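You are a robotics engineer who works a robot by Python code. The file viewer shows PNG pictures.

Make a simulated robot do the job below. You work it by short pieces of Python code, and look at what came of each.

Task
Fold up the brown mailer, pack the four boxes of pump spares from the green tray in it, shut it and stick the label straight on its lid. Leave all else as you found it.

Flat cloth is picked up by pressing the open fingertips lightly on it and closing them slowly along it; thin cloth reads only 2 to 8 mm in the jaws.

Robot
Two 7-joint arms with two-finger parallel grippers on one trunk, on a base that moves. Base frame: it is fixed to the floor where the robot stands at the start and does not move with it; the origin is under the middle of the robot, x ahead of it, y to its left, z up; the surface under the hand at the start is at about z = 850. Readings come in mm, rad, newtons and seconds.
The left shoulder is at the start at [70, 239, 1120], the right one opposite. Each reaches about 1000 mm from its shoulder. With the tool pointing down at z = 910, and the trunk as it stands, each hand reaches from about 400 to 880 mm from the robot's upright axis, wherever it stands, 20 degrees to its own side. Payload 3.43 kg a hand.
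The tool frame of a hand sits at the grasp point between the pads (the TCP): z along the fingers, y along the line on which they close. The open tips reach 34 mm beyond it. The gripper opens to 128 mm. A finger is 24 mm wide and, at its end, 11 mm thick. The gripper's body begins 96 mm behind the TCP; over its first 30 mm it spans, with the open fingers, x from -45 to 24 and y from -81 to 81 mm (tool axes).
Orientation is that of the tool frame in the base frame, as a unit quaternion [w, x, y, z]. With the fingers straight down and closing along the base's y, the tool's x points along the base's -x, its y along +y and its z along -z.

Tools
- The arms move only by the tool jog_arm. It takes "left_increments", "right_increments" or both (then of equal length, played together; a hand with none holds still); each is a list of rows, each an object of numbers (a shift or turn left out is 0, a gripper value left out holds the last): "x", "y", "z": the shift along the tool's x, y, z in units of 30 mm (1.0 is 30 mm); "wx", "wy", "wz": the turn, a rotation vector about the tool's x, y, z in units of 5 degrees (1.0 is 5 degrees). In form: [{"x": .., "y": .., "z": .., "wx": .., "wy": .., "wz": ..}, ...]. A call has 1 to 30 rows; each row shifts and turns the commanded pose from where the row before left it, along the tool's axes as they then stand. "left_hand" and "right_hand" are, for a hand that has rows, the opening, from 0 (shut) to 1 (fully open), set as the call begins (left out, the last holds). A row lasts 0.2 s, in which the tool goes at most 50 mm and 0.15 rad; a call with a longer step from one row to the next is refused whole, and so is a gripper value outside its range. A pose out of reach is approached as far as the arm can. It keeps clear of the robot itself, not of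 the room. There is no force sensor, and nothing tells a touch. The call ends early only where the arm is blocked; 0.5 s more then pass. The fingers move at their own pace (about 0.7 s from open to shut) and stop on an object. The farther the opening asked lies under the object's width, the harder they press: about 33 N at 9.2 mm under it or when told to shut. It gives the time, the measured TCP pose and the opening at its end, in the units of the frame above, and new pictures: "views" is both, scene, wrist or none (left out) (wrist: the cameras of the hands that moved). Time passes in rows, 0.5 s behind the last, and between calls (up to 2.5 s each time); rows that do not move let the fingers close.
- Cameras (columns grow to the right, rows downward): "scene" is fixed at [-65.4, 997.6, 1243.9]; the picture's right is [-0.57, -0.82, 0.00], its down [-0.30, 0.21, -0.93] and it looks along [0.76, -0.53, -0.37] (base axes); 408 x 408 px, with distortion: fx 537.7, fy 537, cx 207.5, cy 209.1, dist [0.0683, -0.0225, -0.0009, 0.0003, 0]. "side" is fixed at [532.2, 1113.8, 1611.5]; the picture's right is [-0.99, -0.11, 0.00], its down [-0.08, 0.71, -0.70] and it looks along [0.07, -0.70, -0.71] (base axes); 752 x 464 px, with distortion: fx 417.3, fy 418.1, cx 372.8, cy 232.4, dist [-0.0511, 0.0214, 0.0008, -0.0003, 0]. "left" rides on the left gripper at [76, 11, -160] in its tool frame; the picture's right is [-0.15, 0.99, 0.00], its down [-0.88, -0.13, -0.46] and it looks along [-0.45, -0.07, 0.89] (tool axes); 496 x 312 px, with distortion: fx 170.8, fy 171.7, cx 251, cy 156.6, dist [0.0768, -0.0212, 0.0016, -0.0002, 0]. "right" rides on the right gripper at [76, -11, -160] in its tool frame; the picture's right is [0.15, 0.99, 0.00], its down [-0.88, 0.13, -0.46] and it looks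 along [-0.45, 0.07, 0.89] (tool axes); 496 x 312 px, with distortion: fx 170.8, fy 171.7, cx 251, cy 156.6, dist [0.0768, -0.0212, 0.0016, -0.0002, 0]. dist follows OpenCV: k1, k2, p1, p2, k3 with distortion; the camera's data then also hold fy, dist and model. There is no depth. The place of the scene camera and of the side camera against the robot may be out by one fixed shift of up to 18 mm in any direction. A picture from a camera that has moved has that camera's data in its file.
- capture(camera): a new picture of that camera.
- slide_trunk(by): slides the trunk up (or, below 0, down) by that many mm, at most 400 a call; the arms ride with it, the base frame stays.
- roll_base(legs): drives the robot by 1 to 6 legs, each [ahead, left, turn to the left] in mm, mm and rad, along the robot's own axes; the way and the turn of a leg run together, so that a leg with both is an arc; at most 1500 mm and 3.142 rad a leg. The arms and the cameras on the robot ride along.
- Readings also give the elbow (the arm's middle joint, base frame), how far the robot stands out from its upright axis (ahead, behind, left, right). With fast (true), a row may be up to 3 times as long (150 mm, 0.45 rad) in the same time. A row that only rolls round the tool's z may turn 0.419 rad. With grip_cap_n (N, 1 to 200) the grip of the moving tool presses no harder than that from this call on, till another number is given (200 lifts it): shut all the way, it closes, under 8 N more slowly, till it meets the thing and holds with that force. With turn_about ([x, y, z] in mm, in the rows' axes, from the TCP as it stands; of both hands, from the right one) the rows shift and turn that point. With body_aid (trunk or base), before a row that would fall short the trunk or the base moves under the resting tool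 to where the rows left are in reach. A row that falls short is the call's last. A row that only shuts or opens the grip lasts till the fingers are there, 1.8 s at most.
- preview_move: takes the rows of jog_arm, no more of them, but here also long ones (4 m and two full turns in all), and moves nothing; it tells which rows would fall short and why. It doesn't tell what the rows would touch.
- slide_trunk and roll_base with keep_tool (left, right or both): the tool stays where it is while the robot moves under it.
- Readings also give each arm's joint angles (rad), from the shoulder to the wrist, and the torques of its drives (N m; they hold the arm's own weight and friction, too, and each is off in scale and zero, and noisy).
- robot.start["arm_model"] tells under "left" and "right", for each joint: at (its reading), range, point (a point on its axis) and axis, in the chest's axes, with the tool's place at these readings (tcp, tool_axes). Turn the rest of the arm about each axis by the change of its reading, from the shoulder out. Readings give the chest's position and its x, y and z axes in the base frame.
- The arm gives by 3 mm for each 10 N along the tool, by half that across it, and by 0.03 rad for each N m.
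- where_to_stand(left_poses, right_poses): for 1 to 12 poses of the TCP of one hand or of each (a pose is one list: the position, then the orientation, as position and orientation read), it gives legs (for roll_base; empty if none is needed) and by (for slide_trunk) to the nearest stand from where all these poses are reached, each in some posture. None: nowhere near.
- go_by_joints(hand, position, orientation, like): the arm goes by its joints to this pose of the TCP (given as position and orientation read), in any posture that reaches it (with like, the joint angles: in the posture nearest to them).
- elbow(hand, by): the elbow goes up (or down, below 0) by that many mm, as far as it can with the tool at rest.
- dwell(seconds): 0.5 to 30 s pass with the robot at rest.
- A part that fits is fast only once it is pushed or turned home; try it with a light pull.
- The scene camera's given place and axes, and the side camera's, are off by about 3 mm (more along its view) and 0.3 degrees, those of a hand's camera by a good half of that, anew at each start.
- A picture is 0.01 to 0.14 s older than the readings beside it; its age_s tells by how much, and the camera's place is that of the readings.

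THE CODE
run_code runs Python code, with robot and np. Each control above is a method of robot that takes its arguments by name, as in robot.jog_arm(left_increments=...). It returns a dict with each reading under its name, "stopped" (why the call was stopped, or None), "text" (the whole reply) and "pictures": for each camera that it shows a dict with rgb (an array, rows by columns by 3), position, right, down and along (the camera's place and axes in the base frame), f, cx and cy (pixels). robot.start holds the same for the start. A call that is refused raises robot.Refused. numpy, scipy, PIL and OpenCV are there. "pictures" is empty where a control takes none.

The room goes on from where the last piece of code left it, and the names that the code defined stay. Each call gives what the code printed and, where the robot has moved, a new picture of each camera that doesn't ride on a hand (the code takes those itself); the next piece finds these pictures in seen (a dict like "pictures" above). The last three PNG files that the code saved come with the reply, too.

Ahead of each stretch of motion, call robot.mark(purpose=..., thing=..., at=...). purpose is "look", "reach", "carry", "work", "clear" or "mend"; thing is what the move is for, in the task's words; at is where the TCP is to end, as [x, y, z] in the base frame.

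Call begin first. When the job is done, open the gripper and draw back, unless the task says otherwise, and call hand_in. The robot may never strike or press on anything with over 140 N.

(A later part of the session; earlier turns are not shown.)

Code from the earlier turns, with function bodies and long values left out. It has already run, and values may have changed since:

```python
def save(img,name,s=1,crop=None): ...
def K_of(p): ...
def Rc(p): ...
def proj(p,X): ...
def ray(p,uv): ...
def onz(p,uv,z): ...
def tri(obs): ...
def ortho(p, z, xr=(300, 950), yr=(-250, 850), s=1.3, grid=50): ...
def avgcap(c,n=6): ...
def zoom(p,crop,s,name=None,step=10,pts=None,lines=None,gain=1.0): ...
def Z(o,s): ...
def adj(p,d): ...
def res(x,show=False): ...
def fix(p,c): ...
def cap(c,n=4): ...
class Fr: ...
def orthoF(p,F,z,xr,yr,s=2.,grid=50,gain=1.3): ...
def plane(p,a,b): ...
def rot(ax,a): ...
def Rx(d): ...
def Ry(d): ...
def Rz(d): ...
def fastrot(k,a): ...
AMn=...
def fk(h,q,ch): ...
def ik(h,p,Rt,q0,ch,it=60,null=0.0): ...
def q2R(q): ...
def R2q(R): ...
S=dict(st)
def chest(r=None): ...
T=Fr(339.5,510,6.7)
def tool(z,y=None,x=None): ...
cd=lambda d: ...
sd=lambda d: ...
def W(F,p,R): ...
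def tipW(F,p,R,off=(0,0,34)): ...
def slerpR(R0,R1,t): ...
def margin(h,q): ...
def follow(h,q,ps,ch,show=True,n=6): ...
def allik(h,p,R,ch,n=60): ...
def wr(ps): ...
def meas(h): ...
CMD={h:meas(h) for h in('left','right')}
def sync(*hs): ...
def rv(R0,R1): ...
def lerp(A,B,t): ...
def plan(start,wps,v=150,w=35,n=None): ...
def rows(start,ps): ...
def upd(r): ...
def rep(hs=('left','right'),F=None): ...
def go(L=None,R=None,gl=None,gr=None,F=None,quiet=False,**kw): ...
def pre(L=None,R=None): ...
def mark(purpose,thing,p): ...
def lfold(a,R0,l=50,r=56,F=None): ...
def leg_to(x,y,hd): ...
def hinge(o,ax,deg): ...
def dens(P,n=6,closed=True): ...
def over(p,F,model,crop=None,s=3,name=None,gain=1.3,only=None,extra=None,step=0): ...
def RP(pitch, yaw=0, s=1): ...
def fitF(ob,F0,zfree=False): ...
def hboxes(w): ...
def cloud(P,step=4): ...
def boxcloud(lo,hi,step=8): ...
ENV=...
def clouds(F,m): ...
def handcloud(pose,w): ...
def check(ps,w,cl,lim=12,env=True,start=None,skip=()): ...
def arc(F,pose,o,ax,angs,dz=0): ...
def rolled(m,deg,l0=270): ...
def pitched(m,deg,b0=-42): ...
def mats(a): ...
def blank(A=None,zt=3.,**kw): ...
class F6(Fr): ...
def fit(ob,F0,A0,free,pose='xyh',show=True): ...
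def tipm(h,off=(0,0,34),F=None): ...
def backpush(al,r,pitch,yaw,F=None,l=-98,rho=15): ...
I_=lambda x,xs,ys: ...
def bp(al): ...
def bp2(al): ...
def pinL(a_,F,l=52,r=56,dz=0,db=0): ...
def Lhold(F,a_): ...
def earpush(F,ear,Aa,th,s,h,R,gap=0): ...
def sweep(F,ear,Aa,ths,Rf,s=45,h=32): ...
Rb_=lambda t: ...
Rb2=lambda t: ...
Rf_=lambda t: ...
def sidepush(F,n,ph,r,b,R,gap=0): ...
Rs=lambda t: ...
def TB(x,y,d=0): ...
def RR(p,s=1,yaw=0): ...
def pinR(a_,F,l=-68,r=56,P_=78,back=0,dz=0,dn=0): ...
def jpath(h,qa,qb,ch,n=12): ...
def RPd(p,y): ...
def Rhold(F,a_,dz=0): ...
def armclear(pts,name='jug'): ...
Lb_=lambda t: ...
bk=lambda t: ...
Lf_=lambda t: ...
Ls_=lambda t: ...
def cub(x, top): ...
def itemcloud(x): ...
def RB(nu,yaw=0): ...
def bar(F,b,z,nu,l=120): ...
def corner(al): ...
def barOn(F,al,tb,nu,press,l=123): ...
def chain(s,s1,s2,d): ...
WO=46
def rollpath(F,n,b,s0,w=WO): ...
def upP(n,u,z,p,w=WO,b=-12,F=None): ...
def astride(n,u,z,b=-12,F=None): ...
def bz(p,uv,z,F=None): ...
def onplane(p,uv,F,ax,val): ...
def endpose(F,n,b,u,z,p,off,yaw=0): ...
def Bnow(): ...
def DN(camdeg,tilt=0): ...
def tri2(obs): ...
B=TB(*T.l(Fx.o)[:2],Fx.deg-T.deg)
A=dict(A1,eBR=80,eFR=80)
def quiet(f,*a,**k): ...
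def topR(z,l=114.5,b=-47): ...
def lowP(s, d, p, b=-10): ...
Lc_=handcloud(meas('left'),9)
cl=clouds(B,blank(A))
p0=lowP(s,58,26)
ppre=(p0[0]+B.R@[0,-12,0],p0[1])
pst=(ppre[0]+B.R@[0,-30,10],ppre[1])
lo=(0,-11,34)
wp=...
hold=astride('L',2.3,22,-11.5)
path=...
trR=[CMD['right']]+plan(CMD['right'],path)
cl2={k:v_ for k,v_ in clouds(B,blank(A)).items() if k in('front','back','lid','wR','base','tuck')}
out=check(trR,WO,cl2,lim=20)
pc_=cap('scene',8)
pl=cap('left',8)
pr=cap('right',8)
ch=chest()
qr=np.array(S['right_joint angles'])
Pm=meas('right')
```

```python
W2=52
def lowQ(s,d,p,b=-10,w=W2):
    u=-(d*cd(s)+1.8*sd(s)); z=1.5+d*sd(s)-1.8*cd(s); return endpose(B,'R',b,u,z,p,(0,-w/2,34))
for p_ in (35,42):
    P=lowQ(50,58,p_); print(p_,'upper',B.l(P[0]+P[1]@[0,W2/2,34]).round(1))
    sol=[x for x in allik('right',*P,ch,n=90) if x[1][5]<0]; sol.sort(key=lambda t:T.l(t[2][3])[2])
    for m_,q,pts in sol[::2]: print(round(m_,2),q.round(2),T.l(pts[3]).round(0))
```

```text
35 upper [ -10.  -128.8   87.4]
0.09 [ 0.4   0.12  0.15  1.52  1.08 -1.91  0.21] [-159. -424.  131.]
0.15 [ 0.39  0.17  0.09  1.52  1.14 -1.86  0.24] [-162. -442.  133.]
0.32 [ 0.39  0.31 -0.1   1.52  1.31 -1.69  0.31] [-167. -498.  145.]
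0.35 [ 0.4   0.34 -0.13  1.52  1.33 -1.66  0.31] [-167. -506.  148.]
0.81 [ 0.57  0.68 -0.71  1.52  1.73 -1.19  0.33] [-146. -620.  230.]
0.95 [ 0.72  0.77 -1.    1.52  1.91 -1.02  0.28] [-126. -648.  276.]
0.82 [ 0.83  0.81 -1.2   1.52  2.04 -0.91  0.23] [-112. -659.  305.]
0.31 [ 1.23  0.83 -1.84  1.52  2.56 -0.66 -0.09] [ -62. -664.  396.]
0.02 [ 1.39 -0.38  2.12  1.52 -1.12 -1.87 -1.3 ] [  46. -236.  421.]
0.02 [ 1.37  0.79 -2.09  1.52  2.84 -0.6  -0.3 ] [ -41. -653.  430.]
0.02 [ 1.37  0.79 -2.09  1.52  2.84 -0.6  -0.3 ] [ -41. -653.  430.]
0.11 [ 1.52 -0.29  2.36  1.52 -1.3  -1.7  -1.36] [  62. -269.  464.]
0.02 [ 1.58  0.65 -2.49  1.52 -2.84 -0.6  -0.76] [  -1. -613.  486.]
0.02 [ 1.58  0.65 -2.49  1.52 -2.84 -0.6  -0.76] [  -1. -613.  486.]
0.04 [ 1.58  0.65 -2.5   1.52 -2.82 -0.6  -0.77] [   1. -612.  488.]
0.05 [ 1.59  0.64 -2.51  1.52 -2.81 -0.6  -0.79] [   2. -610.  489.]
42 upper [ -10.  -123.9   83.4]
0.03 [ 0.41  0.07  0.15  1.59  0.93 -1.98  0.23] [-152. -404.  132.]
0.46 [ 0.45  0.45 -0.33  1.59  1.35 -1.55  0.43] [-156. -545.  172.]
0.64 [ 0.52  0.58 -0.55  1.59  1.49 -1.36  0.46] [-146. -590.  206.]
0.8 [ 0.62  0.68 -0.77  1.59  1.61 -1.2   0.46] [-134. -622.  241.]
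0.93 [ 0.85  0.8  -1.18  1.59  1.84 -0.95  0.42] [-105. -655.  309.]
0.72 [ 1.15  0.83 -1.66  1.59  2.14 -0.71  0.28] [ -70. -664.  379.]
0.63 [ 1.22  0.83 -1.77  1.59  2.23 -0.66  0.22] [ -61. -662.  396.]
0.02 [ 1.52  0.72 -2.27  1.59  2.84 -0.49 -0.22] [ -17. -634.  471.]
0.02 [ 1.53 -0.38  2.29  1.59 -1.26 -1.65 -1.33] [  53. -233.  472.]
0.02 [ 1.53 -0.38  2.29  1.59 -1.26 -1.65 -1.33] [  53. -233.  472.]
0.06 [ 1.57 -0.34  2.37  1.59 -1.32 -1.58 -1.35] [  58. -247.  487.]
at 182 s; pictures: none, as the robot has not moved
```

```python
sync('right')
Pm=meas('right'); cl=clouds(B,blank(A)); cl['L']=Lc_
P1=lowQ(50,58,35); Ppre=(P1[0]+B.R@[0,-45,22],P1[1])
for ret,ex in (((0,-65,85),0),((-25,-75,90),0),((-45,-80,90),0),((-45,-80,90),1)):
    Pr=(Pm[0]+B.R@np.array(ret,float),Pm[1] if not ex else B.R@RR(45))
    o_=follow('right',qr,[Pr],ch); qa=o_[-1][0]
    for seed in ([0.72,0.77,-1.0,1.52,1.91,-1.02,0.28],[1.1,0.83,-1.6,1.5,2.3,-0.75,0.1]):
        qb,e,pts=ik('right',*Ppre,np.array(seed),ch); jp=jpath('right',qa,qb,ch,16)
        print(ret,qb.round(2),round(e,2),T.l(pts[3]).round(0),'tips',[B.l(p+R[:,2]*34).round(0).tolist() for p,R in jp[::4]])
        check(jp,W2,cl,lim=45)
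```

```text
right 94.6 0.02 [ 1.91  0.58 -2.55  1.74 -0.21  0.41  2.98] elbow [   4. -587.  607.]
(0, -65, 85) [ 0.72  0.84 -0.95  1.53  1.97 -1.08  0.24] 0.0 [-139. -671.  293.] tips [[9.0, -128.0, 163.0], [115.0, -52.0, 192.0], [164.0, -106.0, 145.0], [100.0, -163.0, 71.0], [-10.0, -189.0, 88.0]]
close: {'tip-/lid': (-5.5, 3), 'tip-/wR': (1.9, 3), 'fin-/wR': (-8.1, 5), 'tip+/lid': (-5.2, 4), 'fin-/lid': (-7.9, 3.5), 'fin+/lid': (1.0, 4.5), 'tip+/tuck': (-5.3, 4), 'fin+/tuck': (-8.3, 4.5), 'tip-/tuck': (31.0, 3.5), 'fin-/tuck': (22.4, 3.5), 'fin+/wR': (-8.4, 10.5), 'rail/wR': (18.9, 6), 'tip+/wR': (-3.6, 12), 'rail/tuck': (23.4, 7.5), 'hous/wR': (42.9, 6), 'rail/lid': (40.6, 9), 'hous/tuck': (44.7, 8), 'sbox/wR': (43.7, 11), 'tip-/sR': (16.0, 12), 'tip-/s1R': (17.9, 12), 'tip-/s2R': (21.3, 12), 'tip+/back': (22.3, 12.5), 'tip+/eBR': (24.9, 12.5), 'fin-/sR': (38.6, 11.5), 'fin-/s1R': (36.7, 11.5), 'fin-/s2R': (36.5, 11.5), 'tip+/s2R': (8.1, 13), 'tip+/sR': (24.1, 14), 'tip+/s1R': (16.3, 14), 'tip-/table': (37.8, 14), 'fin+/s1R': (41.2, 13), 'fin+/s2R': (41.6, 13)}
(0, -65, 85) [ 1.07  0.92 -1.54  1.53  2.34 -0.83  0.04] 0.0 [-103. -690.  374.] tips [[9.0, -128.0, 163.0], [110.0, -97.0, 179.0], [147.0, -161.0, 124.0], [80.0, -201.0, 58.0], [-10.0, -189.0, 88.0]]
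close: {'tip-/lid': (-0.9, 3), 'tip-/wR': (-5.4, 3), 'tip+/lid': (-5.5, 4), 'fin-/wR': (-8.4, 4.5), 'fin+/lid': (-4.3, 4.5), 'fin-/lid': (28.7, 3), 'tip+/tuck': (-3.3, 4), 'fin+/tuck': (-2.0, 4.5), 'tip+/wR': (-0.9, 4.5), 'fin+/wR': (-3.2, 5), 'rail/wR': (41.4, 11), 'tip+/sR': (13.7, 13), 'tip+/s1R': (9.6, 13), 'tip+/s2R': (9.8, 13), 'tip-/table': (29.7, 13), 'tip-/tray': (23.4, 13), 'tip-/yellow': (27.8, 13), 'fin-/yellow': (36.6, 13), 'fin-/tray': (43.2, 13), 'tip-/sR': (36.3, 16), 'tip-/s1R': (36.9, 16), 'tip-/s2R': (37.1, 16)}
  right 126.2 0.02 [ 1.95  0.62 -2.55  1.83 -0.24  0.37  2.98] elbow [  -9. -603.  619.]
(-25, -75, 90) [ 0.72  0.84 -0.95  1.53  1.97 -1.08  0.24] 0.0 [-139. -671.  293.] tips [[-10.0, -125.0, 182.0], [102.0, -53.0, 211.0], [157.0, -107.0, 160.0], [98.0, -164.0, 80.0], [-10.0, -189.0, 88.0]]
close: {'tip-/lid': (-5.5, 4), 'tip-/wR': (3.2, 3.5), 'fin-/lid': (-7.0, 4.5), 'fin-/wR': (-8.2, 5), 'tip+/lid': (-1.1, 4.5), 'tip+/tuck': (-5.3, 4.5), 'fin+/tuck': (-8.2, 5.5), 'tip-/tuck': (11.6, 4), 'fin-/tuck': (6.8, 4), 'fin+/lid': (6.5, 7), 'rail/wR': (33.1, 7), 'fin+/wR': (-8.4, 10.5), 'tip+/wR': (-5.5, 12.5), 'rail/tuck': (33.1, 8), 'tip-/sR': (13.9, 12), 'tip-/s1R': (16.2, 12.5), 'tip-/s2R': (17.9, 12), 'tip+/back': (27.4, 12.5), 'tip+/eBR': (28.6, 13), 'fin-/s1R': (42.3, 12), 'tip+/s2R': (14.0, 13), 'fin-/s2R': (42.0, 12), 'fin-/sR': (44.7, 12), 'tip+/s1R': (20.5, 14), 'tip+/sR': (28.3, 14), 'tip-/table': (42.2, 14)}
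(-25, -75, 90) [ 1.07  0.92 -1.54  1.53  2.34 -0.83  0.04] 0.0 [-103. -690.  374.] tips [[-10.0, -125.0, 182.0], [95.0, -97.0, 195.0], [138.0, -160.0, 135.0], [76.0, -201.0, 65.0], [-10.0, -189.0, 88.0]]
close: {'tip-/wR': (-5.4, 4), 'tip-/lid': (2.9, 3.5), 'fin-/wR': (-8.4, 5), 'tip+/lid': (-5.4, 4.5), 'fin-/lid': (33.6, 3.5), 'tip+/tuck': (-5.0, 4.5), 'fin+/lid': (5.4, 5.5), 'fin+/tuck': (3.8, 5), 'tip-/tuck': (40.8, 3.5), 'tip+/wR': (-4.0, 5.5), 'fin+/wR': (-6.6, 8.5), 'fin-/tuck': (44.8, 3.5), 'tip+/sR': (17.7, 13), 'tip+/s1R': (13.5, 13), 'tip+/s2R': (13.6, 13), 'tip-/tray': (27.6, 13), 'tip-/yellow': (31.5, 13), 'tip-/table': (35.1, 13), 'fin-/yellow': (42.1, 13.5), 'tip-/sR': (36.3, 16), 'tip-/s1R': (36.9, 16), 'tip-/s2R': (37.1, 16)}
  right 151.0 0.02 [ 1.98  0.64 -2.55  1.9  -0.26  0.33  2.98] elbow [ -18. -612.  626.]
(-45, -80, 90) [ 0.72  0.84 -0.95  1.53  1.97 -1.08  0.24] 0.0 [-139. -671.  293.] tips [[-26.0, -121.0, 194.0], [91.0, -53.0, 222.0], [150.0, -106.0, 169.0], [95.0, -163.0, 85.0], [-10.0, -189.0, 88.0]]
close: {'tip-/lid': (-5.4, 4.5), 'fin-/lid': (-4.6, 5), 'tip-/tuck': (3.6, 4.5), 'fin-/tuck': (1.8, 4.5), 'tip-/wR': (0.6, 4.5), 'fin-/wR': (-8.4, 5), 'tip+/lid': (5.2, 5), 'tip+/tuck': (-5.3, 5), 'fin+/tuck': (-8.4, 6.5), 'fin+/lid': (3.6, 7.5), 'fin+/wR': (-8.4, 10.5), 'rail/wR': (39.3, 11), 'tip+/wR': (-5.1, 12.5), 'rail/tuck': (39.3, 8.5), 'tip-/sR': (14.1, 12), 'tip-/s1R': (15.8, 12), 'tip-/s2R': (15.5, 12), 'tip+/back': (30.9, 12), 'tip+/eBR': (30.5, 13), 'tip+/s2R': (17.6, 13), 'tip+/s1R': (23.1, 14), 'tip+/sR': (30.9, 14), 'tip-/table': (45.0, 14)}
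(-45, -80, 90) [ 1.07  0.92 -1.54  1.53  2.34 -0.83  0.04] 0.0 [-103. -690.  374.] tips [[-26.0, -121.0, 194.0], [83.0, -96.0, 204.0], [129.0, -159.0, 142.0], [71.0, -199.0, 69.0], [-10.0, -189.0, 88.0]]
close: {'tip-/lid': (5.2, 4), 'tip-/wR': (-5.3, 5), 'fin-/wR': (-8.0, 5.5), 'tip+/lid': (-5.2, 5), 'fin-/lid': (36.4, 4), 'tip+/tuck': (-4.8, 5), 'tip-/tuck': (35.8, 4), 'fin+/lid': (10.8, 6), 'fin+/tuck': (10.3, 5.5), 'tip+/wR': (-5.5, 6), 'fin-/tuck': (43.9, 4), 'fin+/wR': (-8.1, 8.5), 'tip-/sR': (36.3, 16), 'tip+/s1R': (15.4, 13), 'tip+/s2R': (15.6, 13), 'tip-/s2R': (37.1, 16), 'tip+/sR': (19.9, 13), 'tip-/tray': (30.7, 13), 'tip-/yellow': (34.0, 13), 'tip-/table': (37.9, 14), 'tip-/s1R': (36.9, 16)}
  right 9.2 0.02 [ 1.84  0.78 -2.55  1.83 -0.19  0.43  2.88] elbow [ -41. -659.  566.]
(-45, -80, 90) [ 0.72  0.84 -0.95  1.53  1.97 -1.08  0.24] 0.0 [-139. -671.  293.] tips [[-51.0, -179.0, 134.0], [86.0, -122.0, 161.0], [144.0, -162.0, 122.0], [89.0, -192.0, 62.0], [-10.0, -189.0, 88.0]]
close: {'tip+/wR': (-5.5, 5), 'tip-/wR': (-5.3, 4.5), 'tip+/lid': (-4.9, 4.5), 'tip-/lid': (27.0, 4), 'fin+/wR': (-8.3, 6), 'fin-/wR': (-5.4, 5), 'fin+/lid': (18.4, 5.5), 'tip+/tuck': (27.1, 4.5), 'fin+/tuck': (27.3, 5), 'rail/wR': (39.2, 11), 'tip-/sR': (36.2, 15.5), 'tip+/sR': (13.7, 13), 'tip+/s1R': (7.3, 13), 'tip-/s1R': (36.5, 15.5), 'tip+/s2R': (7.8, 13), 'tip-/table': (33.1, 13), 'tip-/tray': (33.2, 13), 'tip+/back': (43.5, 12), 'tip-/yellow': (37.7, 13), 'fin-/yellow': (40.3, 13), 'tip+/eBR': (40.8, 14), 'fin+/s1R': (44.1, 13), 'fin+/s2R': (44.3, 13), 'tip-/s2R': (37.1, 16)}
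(-45, -80, 90) [ 1.07  0.92 -1.54  1.53  2.34 -0.83  0.04] 0.0 [-103. -690.  374.] tips [[-51.0, -179.0, 134.0], [74.0, -160.0, 148.0], [120.0, -211.0, 101.0], [66.0, -227.0, 49.0], [-10.0, -189.0, 88.0]]
close: {'tip-/wR': (8.1, 4), 'tip+/lid': (31.7, 4), 'tip+/wR': (-5.3, 5.5), 'fin+/wR': (1.3, 5.5), 'fin-/wR': (35.5, 4), 'tip-/yellow': (7.0, 12), 'tip-/tray': (12.6, 13), 'tip-/table': (24.0, 13), 'tip+/sR': (22.4, 13.5), 'tip+/s1R': (19.5, 14), 'tip+/s2R': (19.3, 14), 'fin-/yellow': (32.1, 13), 'fin-/tray': (37.6, 13), 'tip-/sR': (36.3, 16), 'tip-/s1R': (36.9, 16), 'tip-/s2R': (37.1, 16)}
at 182 s; pictures: none, as the robot has not moved
```

```python
allc=np.vstack([v_ for k,v_ in list(ENV.items())+list(cl.items()) if k not in('wall','table2','jug')])
allc=allc[np.linalg.norm(allc-B.w([-50,-200,100]),axis=1)<480]; print(len(allc))
def mind(poses,w,c=None):
    c=allc if c is None else c; hb=hboxes(w); best=999
    for p,R in poses:
        q=(c-p)@R; q=q[(np.abs(q[:,0])<150)&(np.abs(q[:,1])<140)&(q[:,2]<90)&(q[:,2]>-340)]
        if not len(q): continue
        for n,(lo,hi) in hb.items():
            d=np.maximum(lo-q,q-hi); best=min(best,(np.linalg.norm(np.maximum(d,0),axis=1)+np.minimum(d.max(1),0)).min())
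    return best
res=[]
mid=(Pm[0]+B.R@[-8,-45,52],B.R@RR(48,1,-3))
qm=follow('right',qr,[mid],ch)[-1][0]
for tp,pp,yw in [((-40,-190,135),42,-25),((-60,-190,135),42,-32),((-70,-200,130),38,-35),((-60,-200,130),35,-45),((-40,-195,135),38,-45),((-90,-200,130),38,-30)]:
    Pr=tipW(B,tp,RR(pp,1,yw)); o_=follow('right',qm,[Pr],ch,show=False)[-1]; qa=o_[0]
    print(tp,pp,yw,round(o_[1],1),qa.round(2),T.l(o_[3][3]).round(0))
    for off,pb,yb in (((0,-45,22),35,0),((-40,-45,35),38,-12),((-70,-35,35),38,-18)):
        Pb=tipW(B,B.l(P1[0]+P1[1][:,2]*34)+off,RR(pb,1,yb))
        for seed in ([0.72,0.77,-1.0,1.52,1.91,-1.02,0.28],[1.1,0.8,-1.6,1.5,2.1,-0.7,0.3]):
            qb,e,pts=ik('right',*Pb,np.array(seed),ch); jp=jpath('right',qa,qb,ch,12)
            tips=np.array([p+R[:,2]*34 for p,R in jp])
            print('    ',off,qb.round(2),T.l(pts[3]).round(0),'clear',round(mind(jp,W2),0),'len',np.linalg.norm(np.diff(tips,axis=0),axis=1).sum().round(0))
```

```text
34194
  right 11.3 0.02 [ 1.76  0.63 -2.55  1.72 -0.06  0.35  2.85] elbow [   2. -607.  551.]
(-40, -190, 135) 42 -25 0.6 [ 1.8   0.93 -2.51  2.04  0.26 -0.01  2.64] [ -82. -700.  545.]
     (0, -45, 22) [ 0.72  0.84 -0.95  1.53  1.97 -1.08  0.24] [-139. -671.  293.] clear 3.0 len 245.0
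     (0, -45, 22) [ 1.01  0.92 -1.44  1.53  2.28 -0.87  0.08] [-109. -689.  361.] clear 14.0 len 236.0
     (-40, -45, 35) [ 0.66  1.01 -1.01  1.86  1.78 -0.79  0.62] [-187. -716.  321.] clear 16.0 len 156.0
     (-40, -45, 35) [ 1.1   1.07 -1.63  1.86  2.06 -0.52  0.45] [-145. -729.  401.] clear 37.0 len 120.0
     (-70, -35, 35) [ 0.62  1.08 -1.07  2.02  1.57 -0.63  0.88] [-208. -732.  332.] clear 6.0 len 133.0
     (-70, -35, 35) [ 1.2   1.11 -1.83  2.02  1.79 -0.3   0.8 ] [-153. -738.  423.] clear 29.0 len 75.0
(-60, -190, 135) 42 -32 0.8 [ 1.69  1.03 -2.37  2.17  0.34 -0.22  2.56] [-111. -724.  515.]
     (0, -45, 22) [ 0.72  0.84 -0.95  1.53  1.97 -1.08  0.24] [-139. -671.  293.] clear 14.0 len 199.0
     (0, -45, 22) [ 1.01  0.92 -1.44  1.53  2.28 -0.87  0.08] [-109. -689.  361.] clear 16.0 len 203.0
     (-40, -45, 35) [ 0.66  1.01 -1.01  1.86  1.78 -0.79  0.62] [-187. -716.  321.] clear 28.0 len 110.0
     (-40, -45, 35) [ 1.1   1.07 -1.63  1.86  2.06 -0.52  0.45] [-145. -729.  401.] clear 37.0 len 91.0
     (-70, -35, 35) [ 0.62  1.08 -1.07  2.02  1.57 -0.63  0.88] [-208. -732.  332.] clear 15.0 len 86.0
     (-70, -35, 35) [ 1.2   1.11 -1.83  2.02  1.79 -0.3   0.8 ] [-153. -738.  423.] clear 33.0 len 51.0
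(-70, -200, 130) 38 -35 0.6 [ 1.48  1.14 -2.17  2.2   0.26 -0.25  2.53] [-152. -747.  473.]
     (0, -45, 22) [ 0.72  0.84 -0.95  1.53  1.97 -1.08  0.24] [-139. -671.  293.] clear 19.0 len 220.0
     (0, -45, 22) [ 1.01  0.92 -1.44  1.53  2.28 -0.87  0.08] [-109. -689.  361.] clear 4.0 len 224.0
     (-40, -45, 35) [ 0.66  1.01 -1.01  1.86  1.78 -0.79  0.62] [-187. -716.  321.] clear 35.0 len 116.0
     (-40, -45, 35) [ 1.1   1.07 -1.63  1.86  2.06 -0.52  0.45] [-145. -729.  401.] clear 36.0 len 106.0
     (-70, -35, 35) [ 0.62  1.08 -1.07  2.02  1.57 -0.63  0.88] [-208. -732.  332.] clear 30.0 len 77.0
     (-70, -35, 35) [ 1.2   1.11 -1.83  2.02  1.79 -0.3   0.8 ] [-153. -738.  423.] clear 33.0 len 58.0
(-60, -200, 130) 35 -45 0.0 [ 1.12  1.17 -1.79  2.25  0.14 -0.45  2.64] [-182. -752.  418.]
     (0, -45, 22) [ 0.72  0.84 -0.95  1.53  1.97 -1.08  0.24] [-139. -671.  293.] clear 5.0 len 226.0
     (0, -45, 22) [ 1.01  0.92 -1.44  1.53  2.28 -0.87  0.08] [-109. -689.  361.] clear -5.0 len 232.0
     (-40, -45, 35) [ 0.66  1.01 -1.01  1.86  1.78 -0.79  0.62] [-187. -716.  321.] clear 32.0 len 124.0
     (-40, -45, 35) [ 1.1   1.07 -1.63  1.86  2.06 -0.52  0.45] [-145. -729.  401.] clear 31.0 len 121.0
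     (-70, -35, 35) [ 0.62  1.08 -1.07  2.02  1.57 -0.63  0.88] [-208. -732.  332.] clear 33.0 len 85.0
     (-70, -35, 35) [ 1.2   1.11 -1.83  2.02  1.79 -0.3   0.8 ] [-153. -738.  423.] clear 33.0 len 83.0
(-40, -195, 135) 38 -45 0.0 [ 1.3   1.12 -1.93  2.22  0.25 -0.47  2.62] [-149. -741.  441.]
     (0, -45, 22) [ 0.72  0.84 -0.95  1.53  1.97 -1.08  0.24] [-139. -671.  293.] clear 16.0 len 196.0
     (0, -45, 22) [ 1.01  0.92 -1.44  1.53  2.28 -0.87  0.08] [-109. -689.  361.] clear -0.0 len 209.0
     (-40, -45, 35) [ 0.66  1.01 -1.01  1.86  1.78 -0.79  0.62] [-187. -716.  321.] clear 32.0 len 106.0
     (-40, -45, 35) [ 1.1   1.07 -1.63  1.86  2.06 -0.52  0.45] [-145. -729.  401.] clear 33.0 len 112.0
     (-70, -35, 35) [ 0.62  1.08 -1.07  2.02  1.57 -0.63  0.88] [-208. -732.  332.] clear 32.0 len 81.0
     (-70, -35, 35) [ 1.2   1.11 -1.83  2.02  1.79 -0.3   0.8 ] [-153. -738.  423.] clear 33.0 len 84.0
(-90, -200, 130) 38 -30 0.6 [ 1.58  1.14 -2.3   2.2   0.24 -0.16  2.51] [-151. -748.  489.]
     (0, -45, 22) [ 0.72  0.84 -0.95  1.53  1.97 -1.08  0.24] [-139. -671.  293.] clear 20.0 len 238.0
     (0, -45, 22) [ 1.01  0.92 -1.44  1.53  2.28 -0.87  0.08] [-109. -689.  361.] clear 6.0 len 239.0
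     (-40, -45, 35) [ 0.66  1.01 -1.01  1.86  1.78 -0.79  0.62] [-187. -716.  321.] clear 35.0 len 130.0
     (-40, -45, 35) [ 1.1   1.07 -1.63  1.86  2.06 -0.52  0.45] [-145. -729.  401.] clear 38.0 len 116.0
     (-70, -35, 35) [ 0.62  1.08 -1.07  2.02  1.57 -0.63  0.88] [-208. -732.  332.] clear 27.0 len 86.0
     (-70, -35, 35) [ 1.2   1.11 -1.83  2.02  1.79 -0.3   0.8 ] [-153. -738.  423.] clear 33.0 len 58.0
at 182 s; pictures: none, as the robot has not moved
```

```python
mid=(Pm[0]+B.R@[-10,-38,55],B.R@RR(44,1,-8))
print(B.l(mid[0]+mid[1]@[0,-23,34]),B.l(mid[0]+mid[1]@[0,23,34]))
qm=follow('right',qr,[mid],ch)[-1][0]
def jel(qa,qb): return min(T.l(fk('right',qa+(qb-qa)*t,ch)[2][3])[1] for t in np.linspace(0,1,7))
print(len(fk('right',qr,ch)))
print([type(x) for x in fk('right',qr,ch)],[np.shape(x) for x in fk('right',qr,ch)])
for tp,pp,yw in [((-30,-130,140),40,-25),((-30,-110,140),40,-28),((-20,-130,140),40,-32),((-30,-90,140),38,-22)]:
    Pr=tipW(B,tp,RR(pp,1,yw)); o_=follow('right',qm,[Pr],ch,show=False)[-1]; qa=o_[0]
    print(tp,pp,yw,round(o_[1],1),qa.round(2),T.l(o_[3][3]).round(0))
    for tb,pb,yb in (((-30,-165,125),40,-8),((-40,-150,130),45,-12),((-25,-185,110),38,-4)):
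        Pb=tipW(B,tb,RR(pb,1,yb))
        for seed in ([0.55,0.66,-0.7,1.6,1.6,-1.2,0.45],[0.75,0.77,-1.1,1.7,1.8,-0.9,0.5]):
            qb,e,pts=ik('right',*Pb,np.array(seed),ch); jp=jpath('right',qa,qb,ch,12)
            tips=np.array([p+R[:,2]*34 for p,R in jp])
            print('    ',tb,qb.round(2),T.l(pts[3]).round(0),'clear',round(mind(jp,W2),0),'len',np.linalg.norm(np.diff(tips,axis=0),axis=1).sum().round(0))
```

```text
[ -14.75156862 -153.19558272   82.6368    ] [ -10.30439168 -121.55227458  115.72643081]
  right 2.5 0.02 [ 1.73  0.68 -2.51  1.77  0.08  0.28  2.74] elbow [  -8. -623.  538.]
4
[<class 'numpy.ndarray'>, <class 'numpy.ndarray'>, <class 'numpy.ndarray'>, <class 'numpy.ndarray'>] [(3,), (3, 3), (7, 3), (7, 3)]
(-30, -130, 140) 40 -25 0.0 [ 1.67  0.87 -2.32  2.06  0.45 -0.13  2.47] [ -58. -681.  515.]
     (-30, -165, 125) [ 0.53  0.79 -0.63  1.82  1.59 -1.16  0.69] [-172. -661.  252.] clear 21.0 len 180.0
     (-30, -165, 125) [ 0.8   0.95 -1.07  1.82  1.77 -0.88  0.66] [-147. -699.  329.] clear 16.0 len 132.0
     (-40, -150, 130) [ 0.56  0.8  -0.69  1.94  1.43 -1.16  0.93] [-166. -662.  258.] clear 27.0 len 163.0
     (-40, -150, 130) [ 0.87  0.95 -1.15  1.94  1.56 -0.86  0.96] [-137. -700.  342.] clear 25.0 len 107.0
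     (-25, -185, 110) [ 0.53  0.79 -0.61  1.7   1.69 -1.21  0.5 ] [-172. -658.  249.] clear 10.0 len 208.0
     (-25, -185, 110) [ 0.76  0.93 -1.02  1.7   1.9  -0.96  0.43] [-150. -695.  318.] clear 11.0 len 169.0
(-30, -110, 140) 40 -28 0.0 [ 1.57  0.87 -2.19  2.09  0.47 -0.26  2.47] [ -56. -679.  491.]
     (-30, -165, 125) [ 0.53  0.79 -0.63  1.82  1.59 -1.16  0.69] [-172. -661.  252.] clear 20.0 len 159.0
     (-30, -165, 125) [ 0.8   0.95 -1.07  1.82  1.77 -0.88  0.66] [-147. -699.  329.] clear 15.0 len 121.0
     (-40, -150, 130) [ 0.56  0.8  -0.69  1.94  1.43 -1.16  0.93] [-166. -662.  258.] clear 27.0 len 140.0
     (-40, -150, 130) [ 0.87  0.95 -1.15  1.94  1.56 -0.86  0.96] [-137. -700.  342.] clear 24.0 len 95.0
     (-25, -185, 110) [ 0.53  0.79 -0.61  1.7   1.69 -1.21  0.5 ] [-172. -658.  249.] clear 10.0 len 189.0
     (-25, -185, 110) [ 0.76  0.93 -1.02  1.7   1.9  -0.96  0.43] [-150. -695.  318.] clear 7.0 len 158.0
(-20, -130, 140) 40 -32 0.0 [ 1.54  0.91 -2.15  2.1   0.47 -0.3   2.48] [ -70. -691.  484.]
     (-30, -165, 125) [ 0.53  0.79 -0.63  1.82  1.59 -1.16  0.69] [-172. -661.  252.] clear 22.0 len 141.0
     (-30, -165, 125) [ 0.8   0.95 -1.07  1.82  1.77 -0.88  0.66] [-147. -699.  329.] clear 17.0 len 107.0
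     (-40, -150, 130) [ 0.56  0.8  -0.69  1.94  1.43 -1.16  0.93] [-166. -662.  258.] clear 29.0 len 124.0
     (-40, -150, 130) [ 0.87  0.95 -1.15  1.94  1.56 -0.86  0.96] [-137. -700.  342.] clear 26.0 len 83.0
     (-25, -185, 110) [ 0.53  0.79 -0.61  1.7   1.69 -1.21  0.5 ] [-172. -658.  249.] clear 12.0 len 170.0
     (-25, -185, 110) [ 0.76  0.93 -1.02  1.7   1.9  -0.96  0.43] [-150. -695.  318.] clear 17.0 len 144.0
(-30, -90, 140) 38 -22 0.0 [ 1.6   0.81 -2.24  2.03  0.44 -0.13  2.47] [ -39. -662.  499.]
     (-30, -165, 125) [ 0.53  0.79 -0.63  1.82  1.59 -1.16  0.69] [-172. -661.  252.] clear 18.0 len 196.0
     (-30, -165, 125) [ 0.8   0.95 -1.07  1.82  1.77 -0.88  0.66] [-147. -699.  329.] clear 12.0 len 153.0
     (-40, -150, 130) [ 0.56  0.8  -0.69  1.94  1.43 -1.16  0.93] [-166. -662.  258.] clear 24.0 len 174.0
     (-40, -150, 130) [ 0.87  0.95 -1.15  1.94  1.56 -0.86  0.96] [-137. -700.  342.] clear 22.0 len 126.0
     (-25, -185, 110) [ 0.53  0.79 -0.61  1.7   1.69 -1.21  0.5 ] [-172. -658.  249.] clear 7.0 len 227.0
     (-25, -185, 110) [ 0.76  0.93 -1.02  1.7   1.9  -0.96  0.43] [-150. -695.  318.] clear 1.0 len 192.0
at 182 s; pictures: none, as the robot has not moved
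```

```python
Pr=tipW(B,(-28,-118,140),RR(40,1,-30))
Pb=tipW(B,(-34,-160,132),RR(44,1,-11))
tr1=plan(CMD['right'],[(mid,dict(v=70,w=30,r=15)),(Pr,dict(v=110,w=35))])
o_=follow('right',qr,tr1,ch,show=False,n=2); print('err',max(x[1] for x in o_)); qa=o_[-1][0]; print(qa.round(2),min(T.l(x[3][3])[1] for x in o_))
qb,e,pts=ik('right',*Pb,np.array([0.56,0.8,-0.69,1.9,1.5,-1.16,0.85]),ch); jp=jpath('right',qa,qb,ch,12); print(qb.round(2),mind(jp,W2))
WO=46
Ppre=(P1[0]+B.R@[0,-22,8],P1[1])
path=[(tipW(B,(-16,-196,108),RR(37,1,-2)),dict(v=120,w=30,r=15)),(Ppre,dict(v=90,w=25,r=8)),(P1,dict(v=70,w=25)),(lowQ(66,55,36),dict(v=65,w=25)),(lowQ(80,50,39),dict(v=60,w=25)),
(upP('R',31,76,42,W2,b=-10),dict(v=50,w=25)),(upP('R',34,61,49,W2,b=-10),dict(v=45,w=25)),(upP('R',38,49,61,W2,b=-9),dict(v=40,w=25)),(upP('R',38,38,77,W2,b=-8),dict(v=40,w=25)),(upP('R',35.5,26.5,90,W2,b=-7),dict(v=40,w=25))]
o2=follow('right',qb,[w_[0] for w_ in path],ch)
for w_ in path: print(B.l(w_[0][0]+w_[0][1]@[0,-W2/2,34]).round(0),B.l(w_[0][0]+w_[0][1]@[0,W2/2,34]).round(0))
ok=pre(R=tr1)
cl2={k:v_ for k,v_ in cl.items() if k in('front','back','lid','wR','base','tuck','L')}
out=check(tr1,46,cl2,lim=25)
```

```text
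err 18.38238722783516
[ 1.52  0.9  -2.12  2.11  0.53 -0.3   2.39] -688.434765416431
[ 0.57  0.81 -0.68  1.9   1.49 -1.16  0.86] 29.19892785772418
  right 0.0 0.65 [ 0.56  0.79 -0.64  1.62  1.76 -1.24  0.4 ] elbow [-163. -658.  256.]
  right 0.0 0.77 [ 0.56  0.7  -0.67  1.52  1.75 -1.23  0.31] elbow [-151. -629.  235.]
  right 0.0 0.78 [ 0.56  0.67 -0.69  1.52  1.72 -1.2   0.33] elbow [-147. -618.  228.]
  right 0.0 0.8 [ 0.58  0.66 -0.71  1.56  1.69 -1.19  0.39] elbow [-140. -614.  229.]
  right 0.0 0.82 [ 0.61  0.65 -0.76  1.59  1.62 -1.18  0.47] elbow [-131. -609.  232.]
  right 0.0 0.83 [ 0.63  0.63 -0.8   1.59  1.56 -1.17  0.51] elbow [-124. -603.  232.]
  right 0.0 0.81 [ 0.68  0.63 -0.88  1.62  1.45 -1.2   0.62] elbow [-110. -599.  242.]
  right 0.0 0.72 [ 0.79  0.6  -1.01  1.66  1.29 -1.29  0.81] elbow [ -80. -587.  260.]
  right 0.0 0.56 [ 0.94  0.52 -1.2   1.67  1.15 -1.44  1.02] elbow [ -36. -557.  290.]
  right 0.0 0.47 [ 1.07  0.44 -1.41  1.62  1.12 -1.54  1.15] elbow [   2. -522.  323.]
[ -17. -212.   87.] [ -15. -180.  129.]
[ -10. -181.   53.] [ -10. -151.   95.]
[ -10. -159.   45.] [ -10. -129.   87.]
[ -10. -144.   51.] [ -10. -113.   93.]
[ -10. -130.   50.] [-10. -98.  91.]
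[ -10. -124.   37.] [-10. -89.  76.]
[ -10. -125.   27.] [-10. -86.  61.]
[  -9. -127.   24.] [ -9. -82.  49.]
[  -8. -133.   26.] [ -8. -82.  38.]
[  -7. -136.   26.] [ -7. -85.  26.]
preview: every row is in reach
close: {}
at 182 s; pictures: scene, side
```

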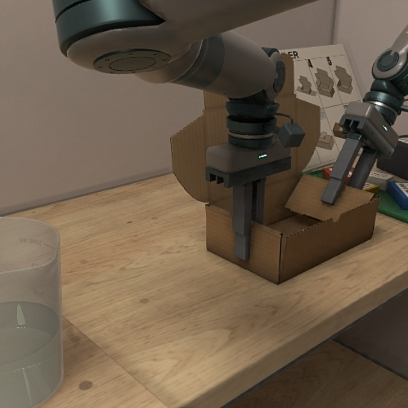

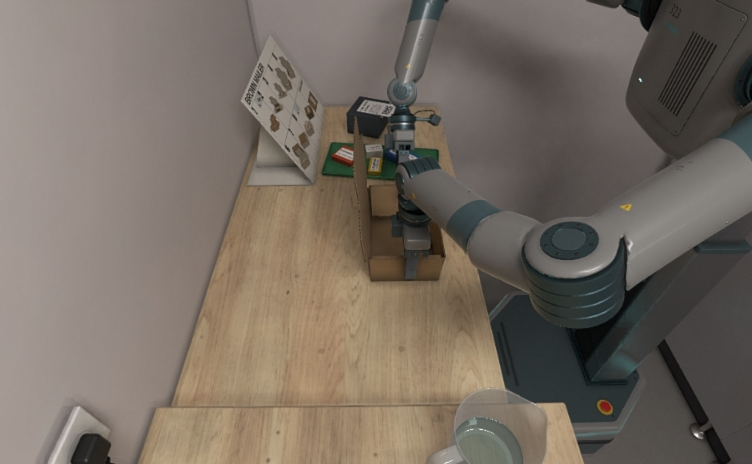

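```python
mark('mend','right inner wall of the brown mailer',Pr)
go(R=tr1,F=B); rep(('left',),B)
pc_=cap('scene',8); pl=cap('left',8); ps_=cap('side',8)
over(pc_,B,blank(A),crop=(280,120,408,270),s=6,name='a.png',gain=1.7,only=('sR','s1R','s2R','front'))
over(pl,B,blank(A),crop=(0,60,290,290),s=4,name='c.png',gain=1.7)
```

```text
t 184.5 rows 9
right tcp [ -41.9 -140.6  162.4] dev [-0.8 -0.   0.5] [-0.  -0.1  0.1] grip 45.5 q [ 1.63  0.87 -2.26  2.12  0.27 -0.27  2.69] elbow [ -61. -676.  506.]
left tcp [ -8.9 117.3  55.7] dev [ 2.6 -0.4 -0.3] [-0.1 -0.2 -0.1] grip 8.8 q [ 1.28  0.51 -1.72  1.67  1.27 -1.31  1.22] elbow [ 18. 295. 391.]
at 185 s; pictures: scene, side, a.png, c.png
```

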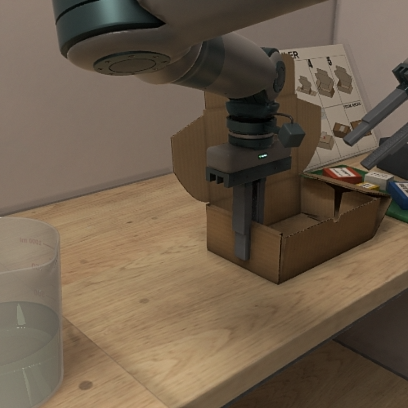

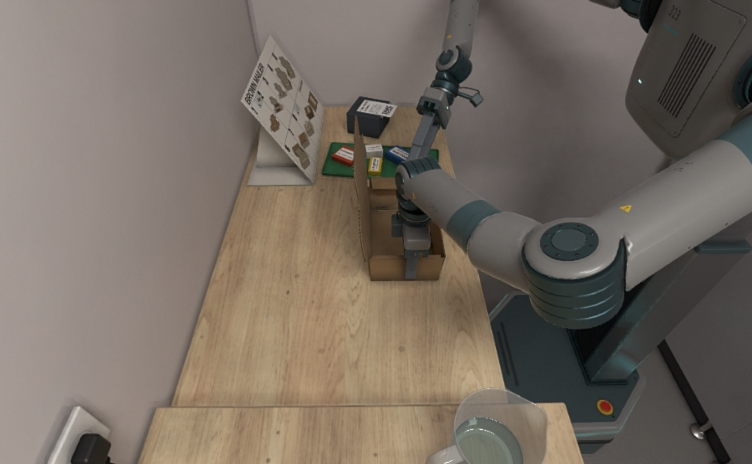

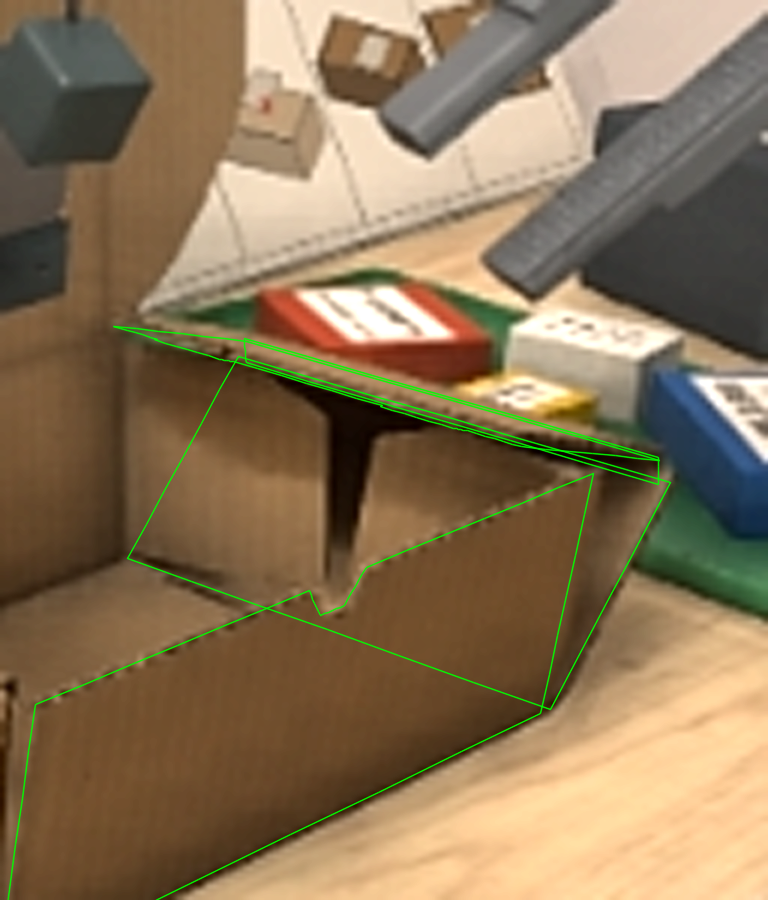

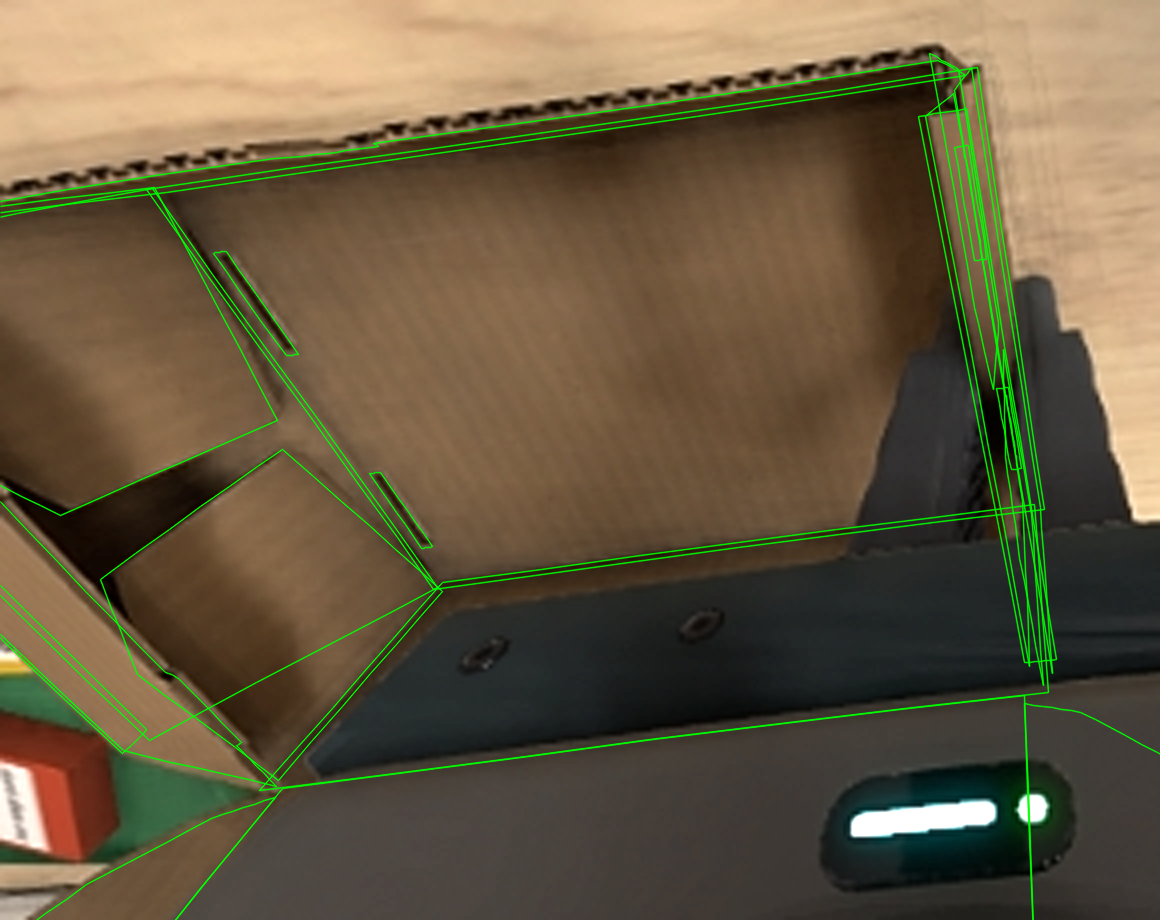

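```python
B=TB(172.3,-115.6,0)
ch=chest(); qa=np.array(S['right_joint angles'])
qb,e,pts=ik('right',*Pb,np.array([0.57,0.81,-0.68,1.9,1.49,-1.16,0.86]),ch); jp=jpath('right',qa,qb,ch,12); md=mind(jp,46); print(qb.round(2),e,md)
assert md>15 and e<1
mark('mend','right inner wall of the brown mailer',Pb)
r=robot.go_by_joints(hand='right',position=[float(x) for x in Pb[0]],orientation=[float(x) for x in R2q(Pb[1])],like=[float(x) for x in qb]); upd(r); CMD['right']=Pb; print(r['stopped'],S['t']); rep(('right',),B)
P1=lowQ(50,58,35); Ppre=(P1[0]+B.R@[0,-22,8],P1[1])
path=[(tipW(B,(-16,-196,108),RR(37,1,-2)),dict(v=120,w=30,r=15)),(Ppre,dict(v=90,w=25,r=8)),(P1,dict(v=70,w=25)),(lowQ(66,55,36),dict(v=65,w=25)),(lowQ(80,50,39),dict(v=60,w=25)),
(upP('R',31,76,42,W2,b=-10),dict(v=50,w=25)),(upP('R',34,61,49,W2,b=-10),dict(v=45,w=25)),(upP('R',38,49,61,W2,b=-9),dict(v=40,w=25)),(upP('R',38,38,77,W2,b=-8),dict(v=40,w=25)),(upP('R',35.5,26.5,90,W2,b=-7),dict(v=40,w=25))]
trR=plan(CMD['right'],path); print(len(trR))
o2=follow('right',np.array(S['right_joint angles']),[w_[0] for w_ in path],chest(),show=False)
assert max(x[1] for x in o2)<2 and min(x[2] for x in o2)>.2 and r['stopped'] is None and pre(R=trR)
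mark('work','right inner wall of the brown mailer',trR[-1])
go(R=trR,gr=W2/128,F=B); rep(('left',),B)
pc_=cap('scene',8); pl=cap('left',8); pr=cap('right',8); ps_=cap('side',8)
zoom(pc_,(290,140,408,270),7,'a.png',gain=1.7,step=0)
zoom(pr,(150,20,400,220),4,'b.png',gain=1.6,step=0)
zoom(pl,(0,60,290,290),4,'c.png',gain=1.7,step=0)
```

```text
[ 0.57  0.81 -0.68  1.9   1.49 -1.16  0.86] 1.7549294888271057e-12 30.582565139478106
None 188.2
right tcp [ -39.3 -184.2  155.7] dev [-0.7  0.5  0.1] [-0.   0.3  0. ] grip 45.5 q [ 0.57  0.82 -0.68  1.91  1.49 -1.16  0.87] elbow [-167. -664.  266.]
21
preview: every row is in reach
t 193.3 rows 21
right tcp [  -7.4 -109.6   61. ] dev [-0.4  0.9  0.5] [-0.  -0.1 -0. ] grip 51.5 q [ 0.92  0.4  -1.17  1.64  0.98 -1.7   1.07] elbow [ -26. -509.  276.]
left tcp [ -8.5 117.5  56.1] dev [3.  0.5 0.1] [-0.1 -0.2 -0.1] grip 8.8 q [ 1.27  0.51 -1.72  1.67  1.27 -1.3   1.22] elbow [ 16. 293. 391.]
at 194 s; pictures: scene, side, a.png, b.png, c.png
```

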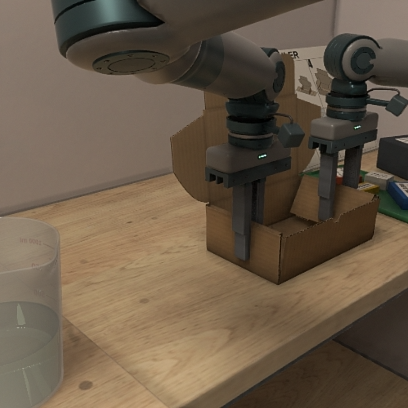

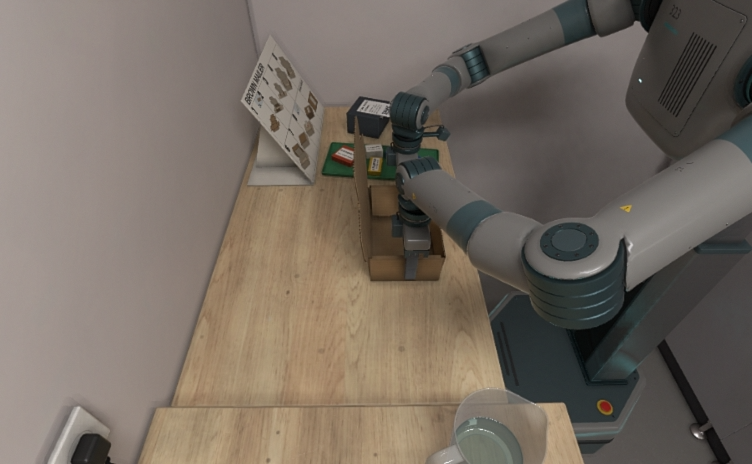

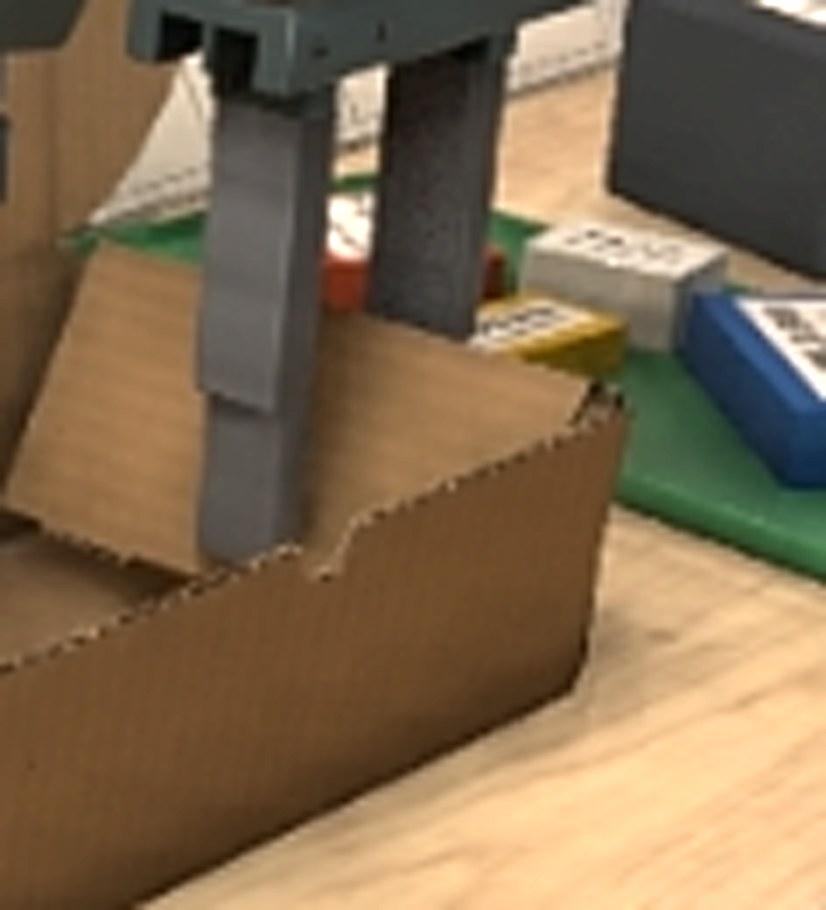

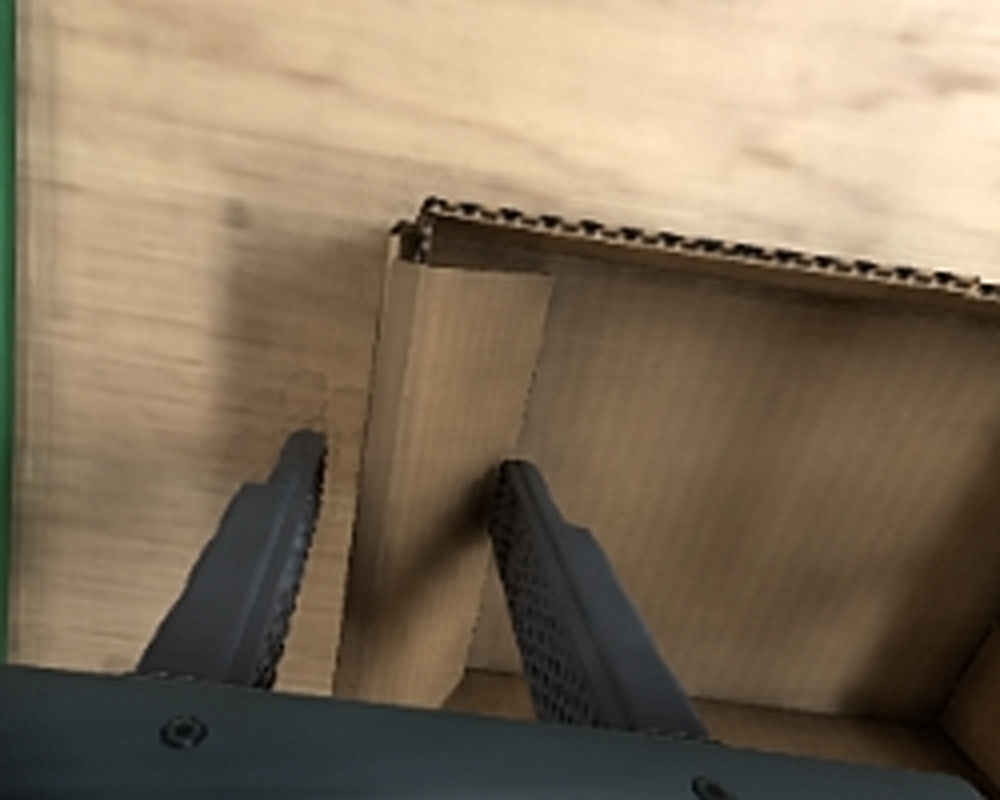

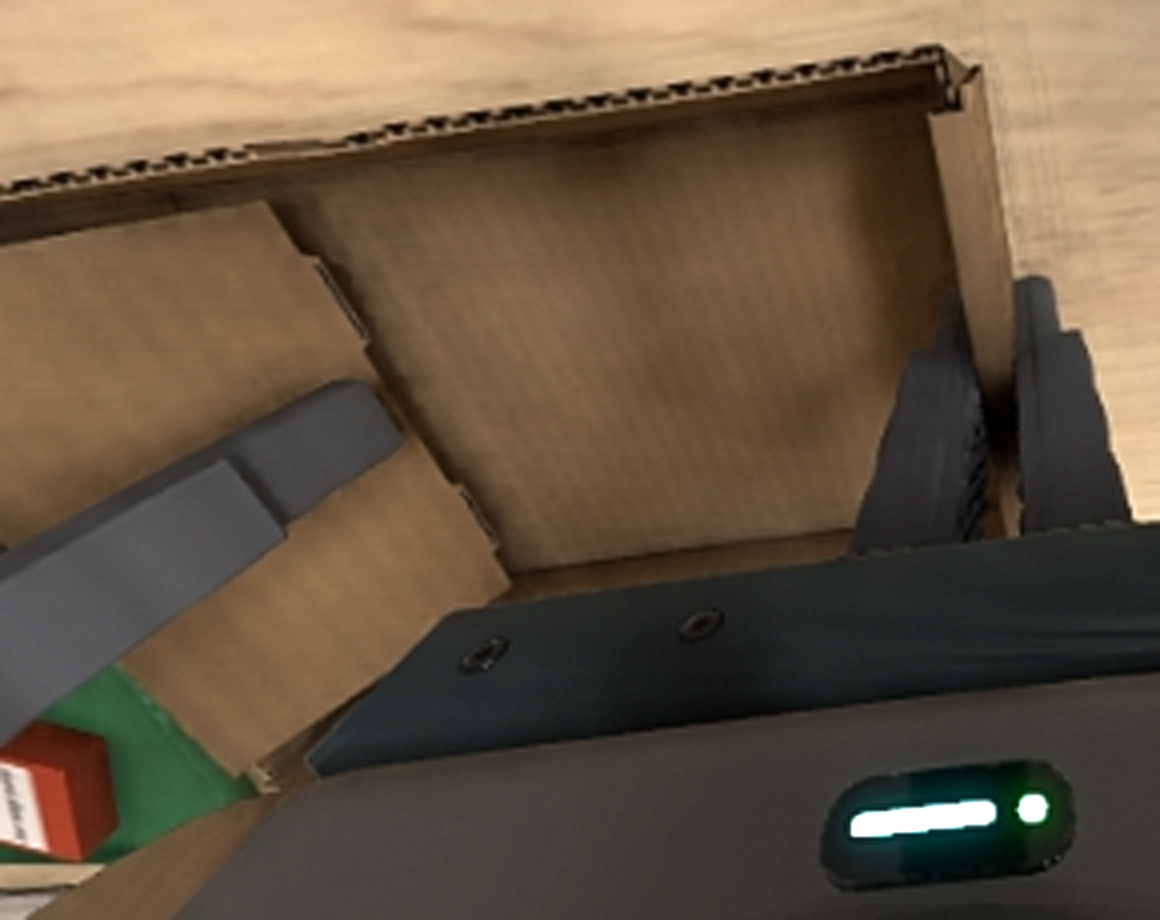

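```python
tg=astride('R',2.0,27,-7)
mark('work','tabs of the right inner wall',tg)
go(R=plan(CMD['right'],[astride('R',3.4,26.5,-7)],n=2),gr=30/128,F=B)
go(R=plan(CMD['right'],[tg],n=2)+[tg],gr=0,grip_cap_n=200,F=B); rep(('left',),B)
pl1=cap('left',16); pr=cap('right',8); pc1=cap('scene',16)
zoom(pl1,(40,110,130,220),10,'a.png',gain=2.0,step=10)
zoom(pr,(200,50,330,210),6,'b.png',gain=1.6,step=0)
zoom(pc1,(290,160,390,250),9,'c.png',gain=1.7,step=0)
```

```text
t 194.8 rows 2
right tcp [  -8.9 -116.8   59.1] dev [-1.9 -0.2 -1.4] [ 0.1 -0.  -0. ] grip 30.2 q [ 0.91  0.42 -1.16  1.65  0.98 -1.7   1.06] elbow [ -27. -513.  273.]
t 195.8 rows 3
right tcp [  -8.6 -118.1   61.9] dev [-1.6 -0.1  0.9] [-0.1  0.1 -0. ] grip 8.7 q [ 0.92  0.42 -1.16  1.64  0.98 -1.7   1.06] elbow [ -27. -513.  275.]
left tcp [ -8.3 117.5  56.3] dev [3.2 0.4 0.3] [-0.2  0.   0. ] grip 8.8 q [ 1.27  0.51 -1.72  1.67  1.27 -1.3   1.22] elbow [ 16. 293. 391.]
at 196 s; pictures: scene, side, a.png, b.png, c.png
```

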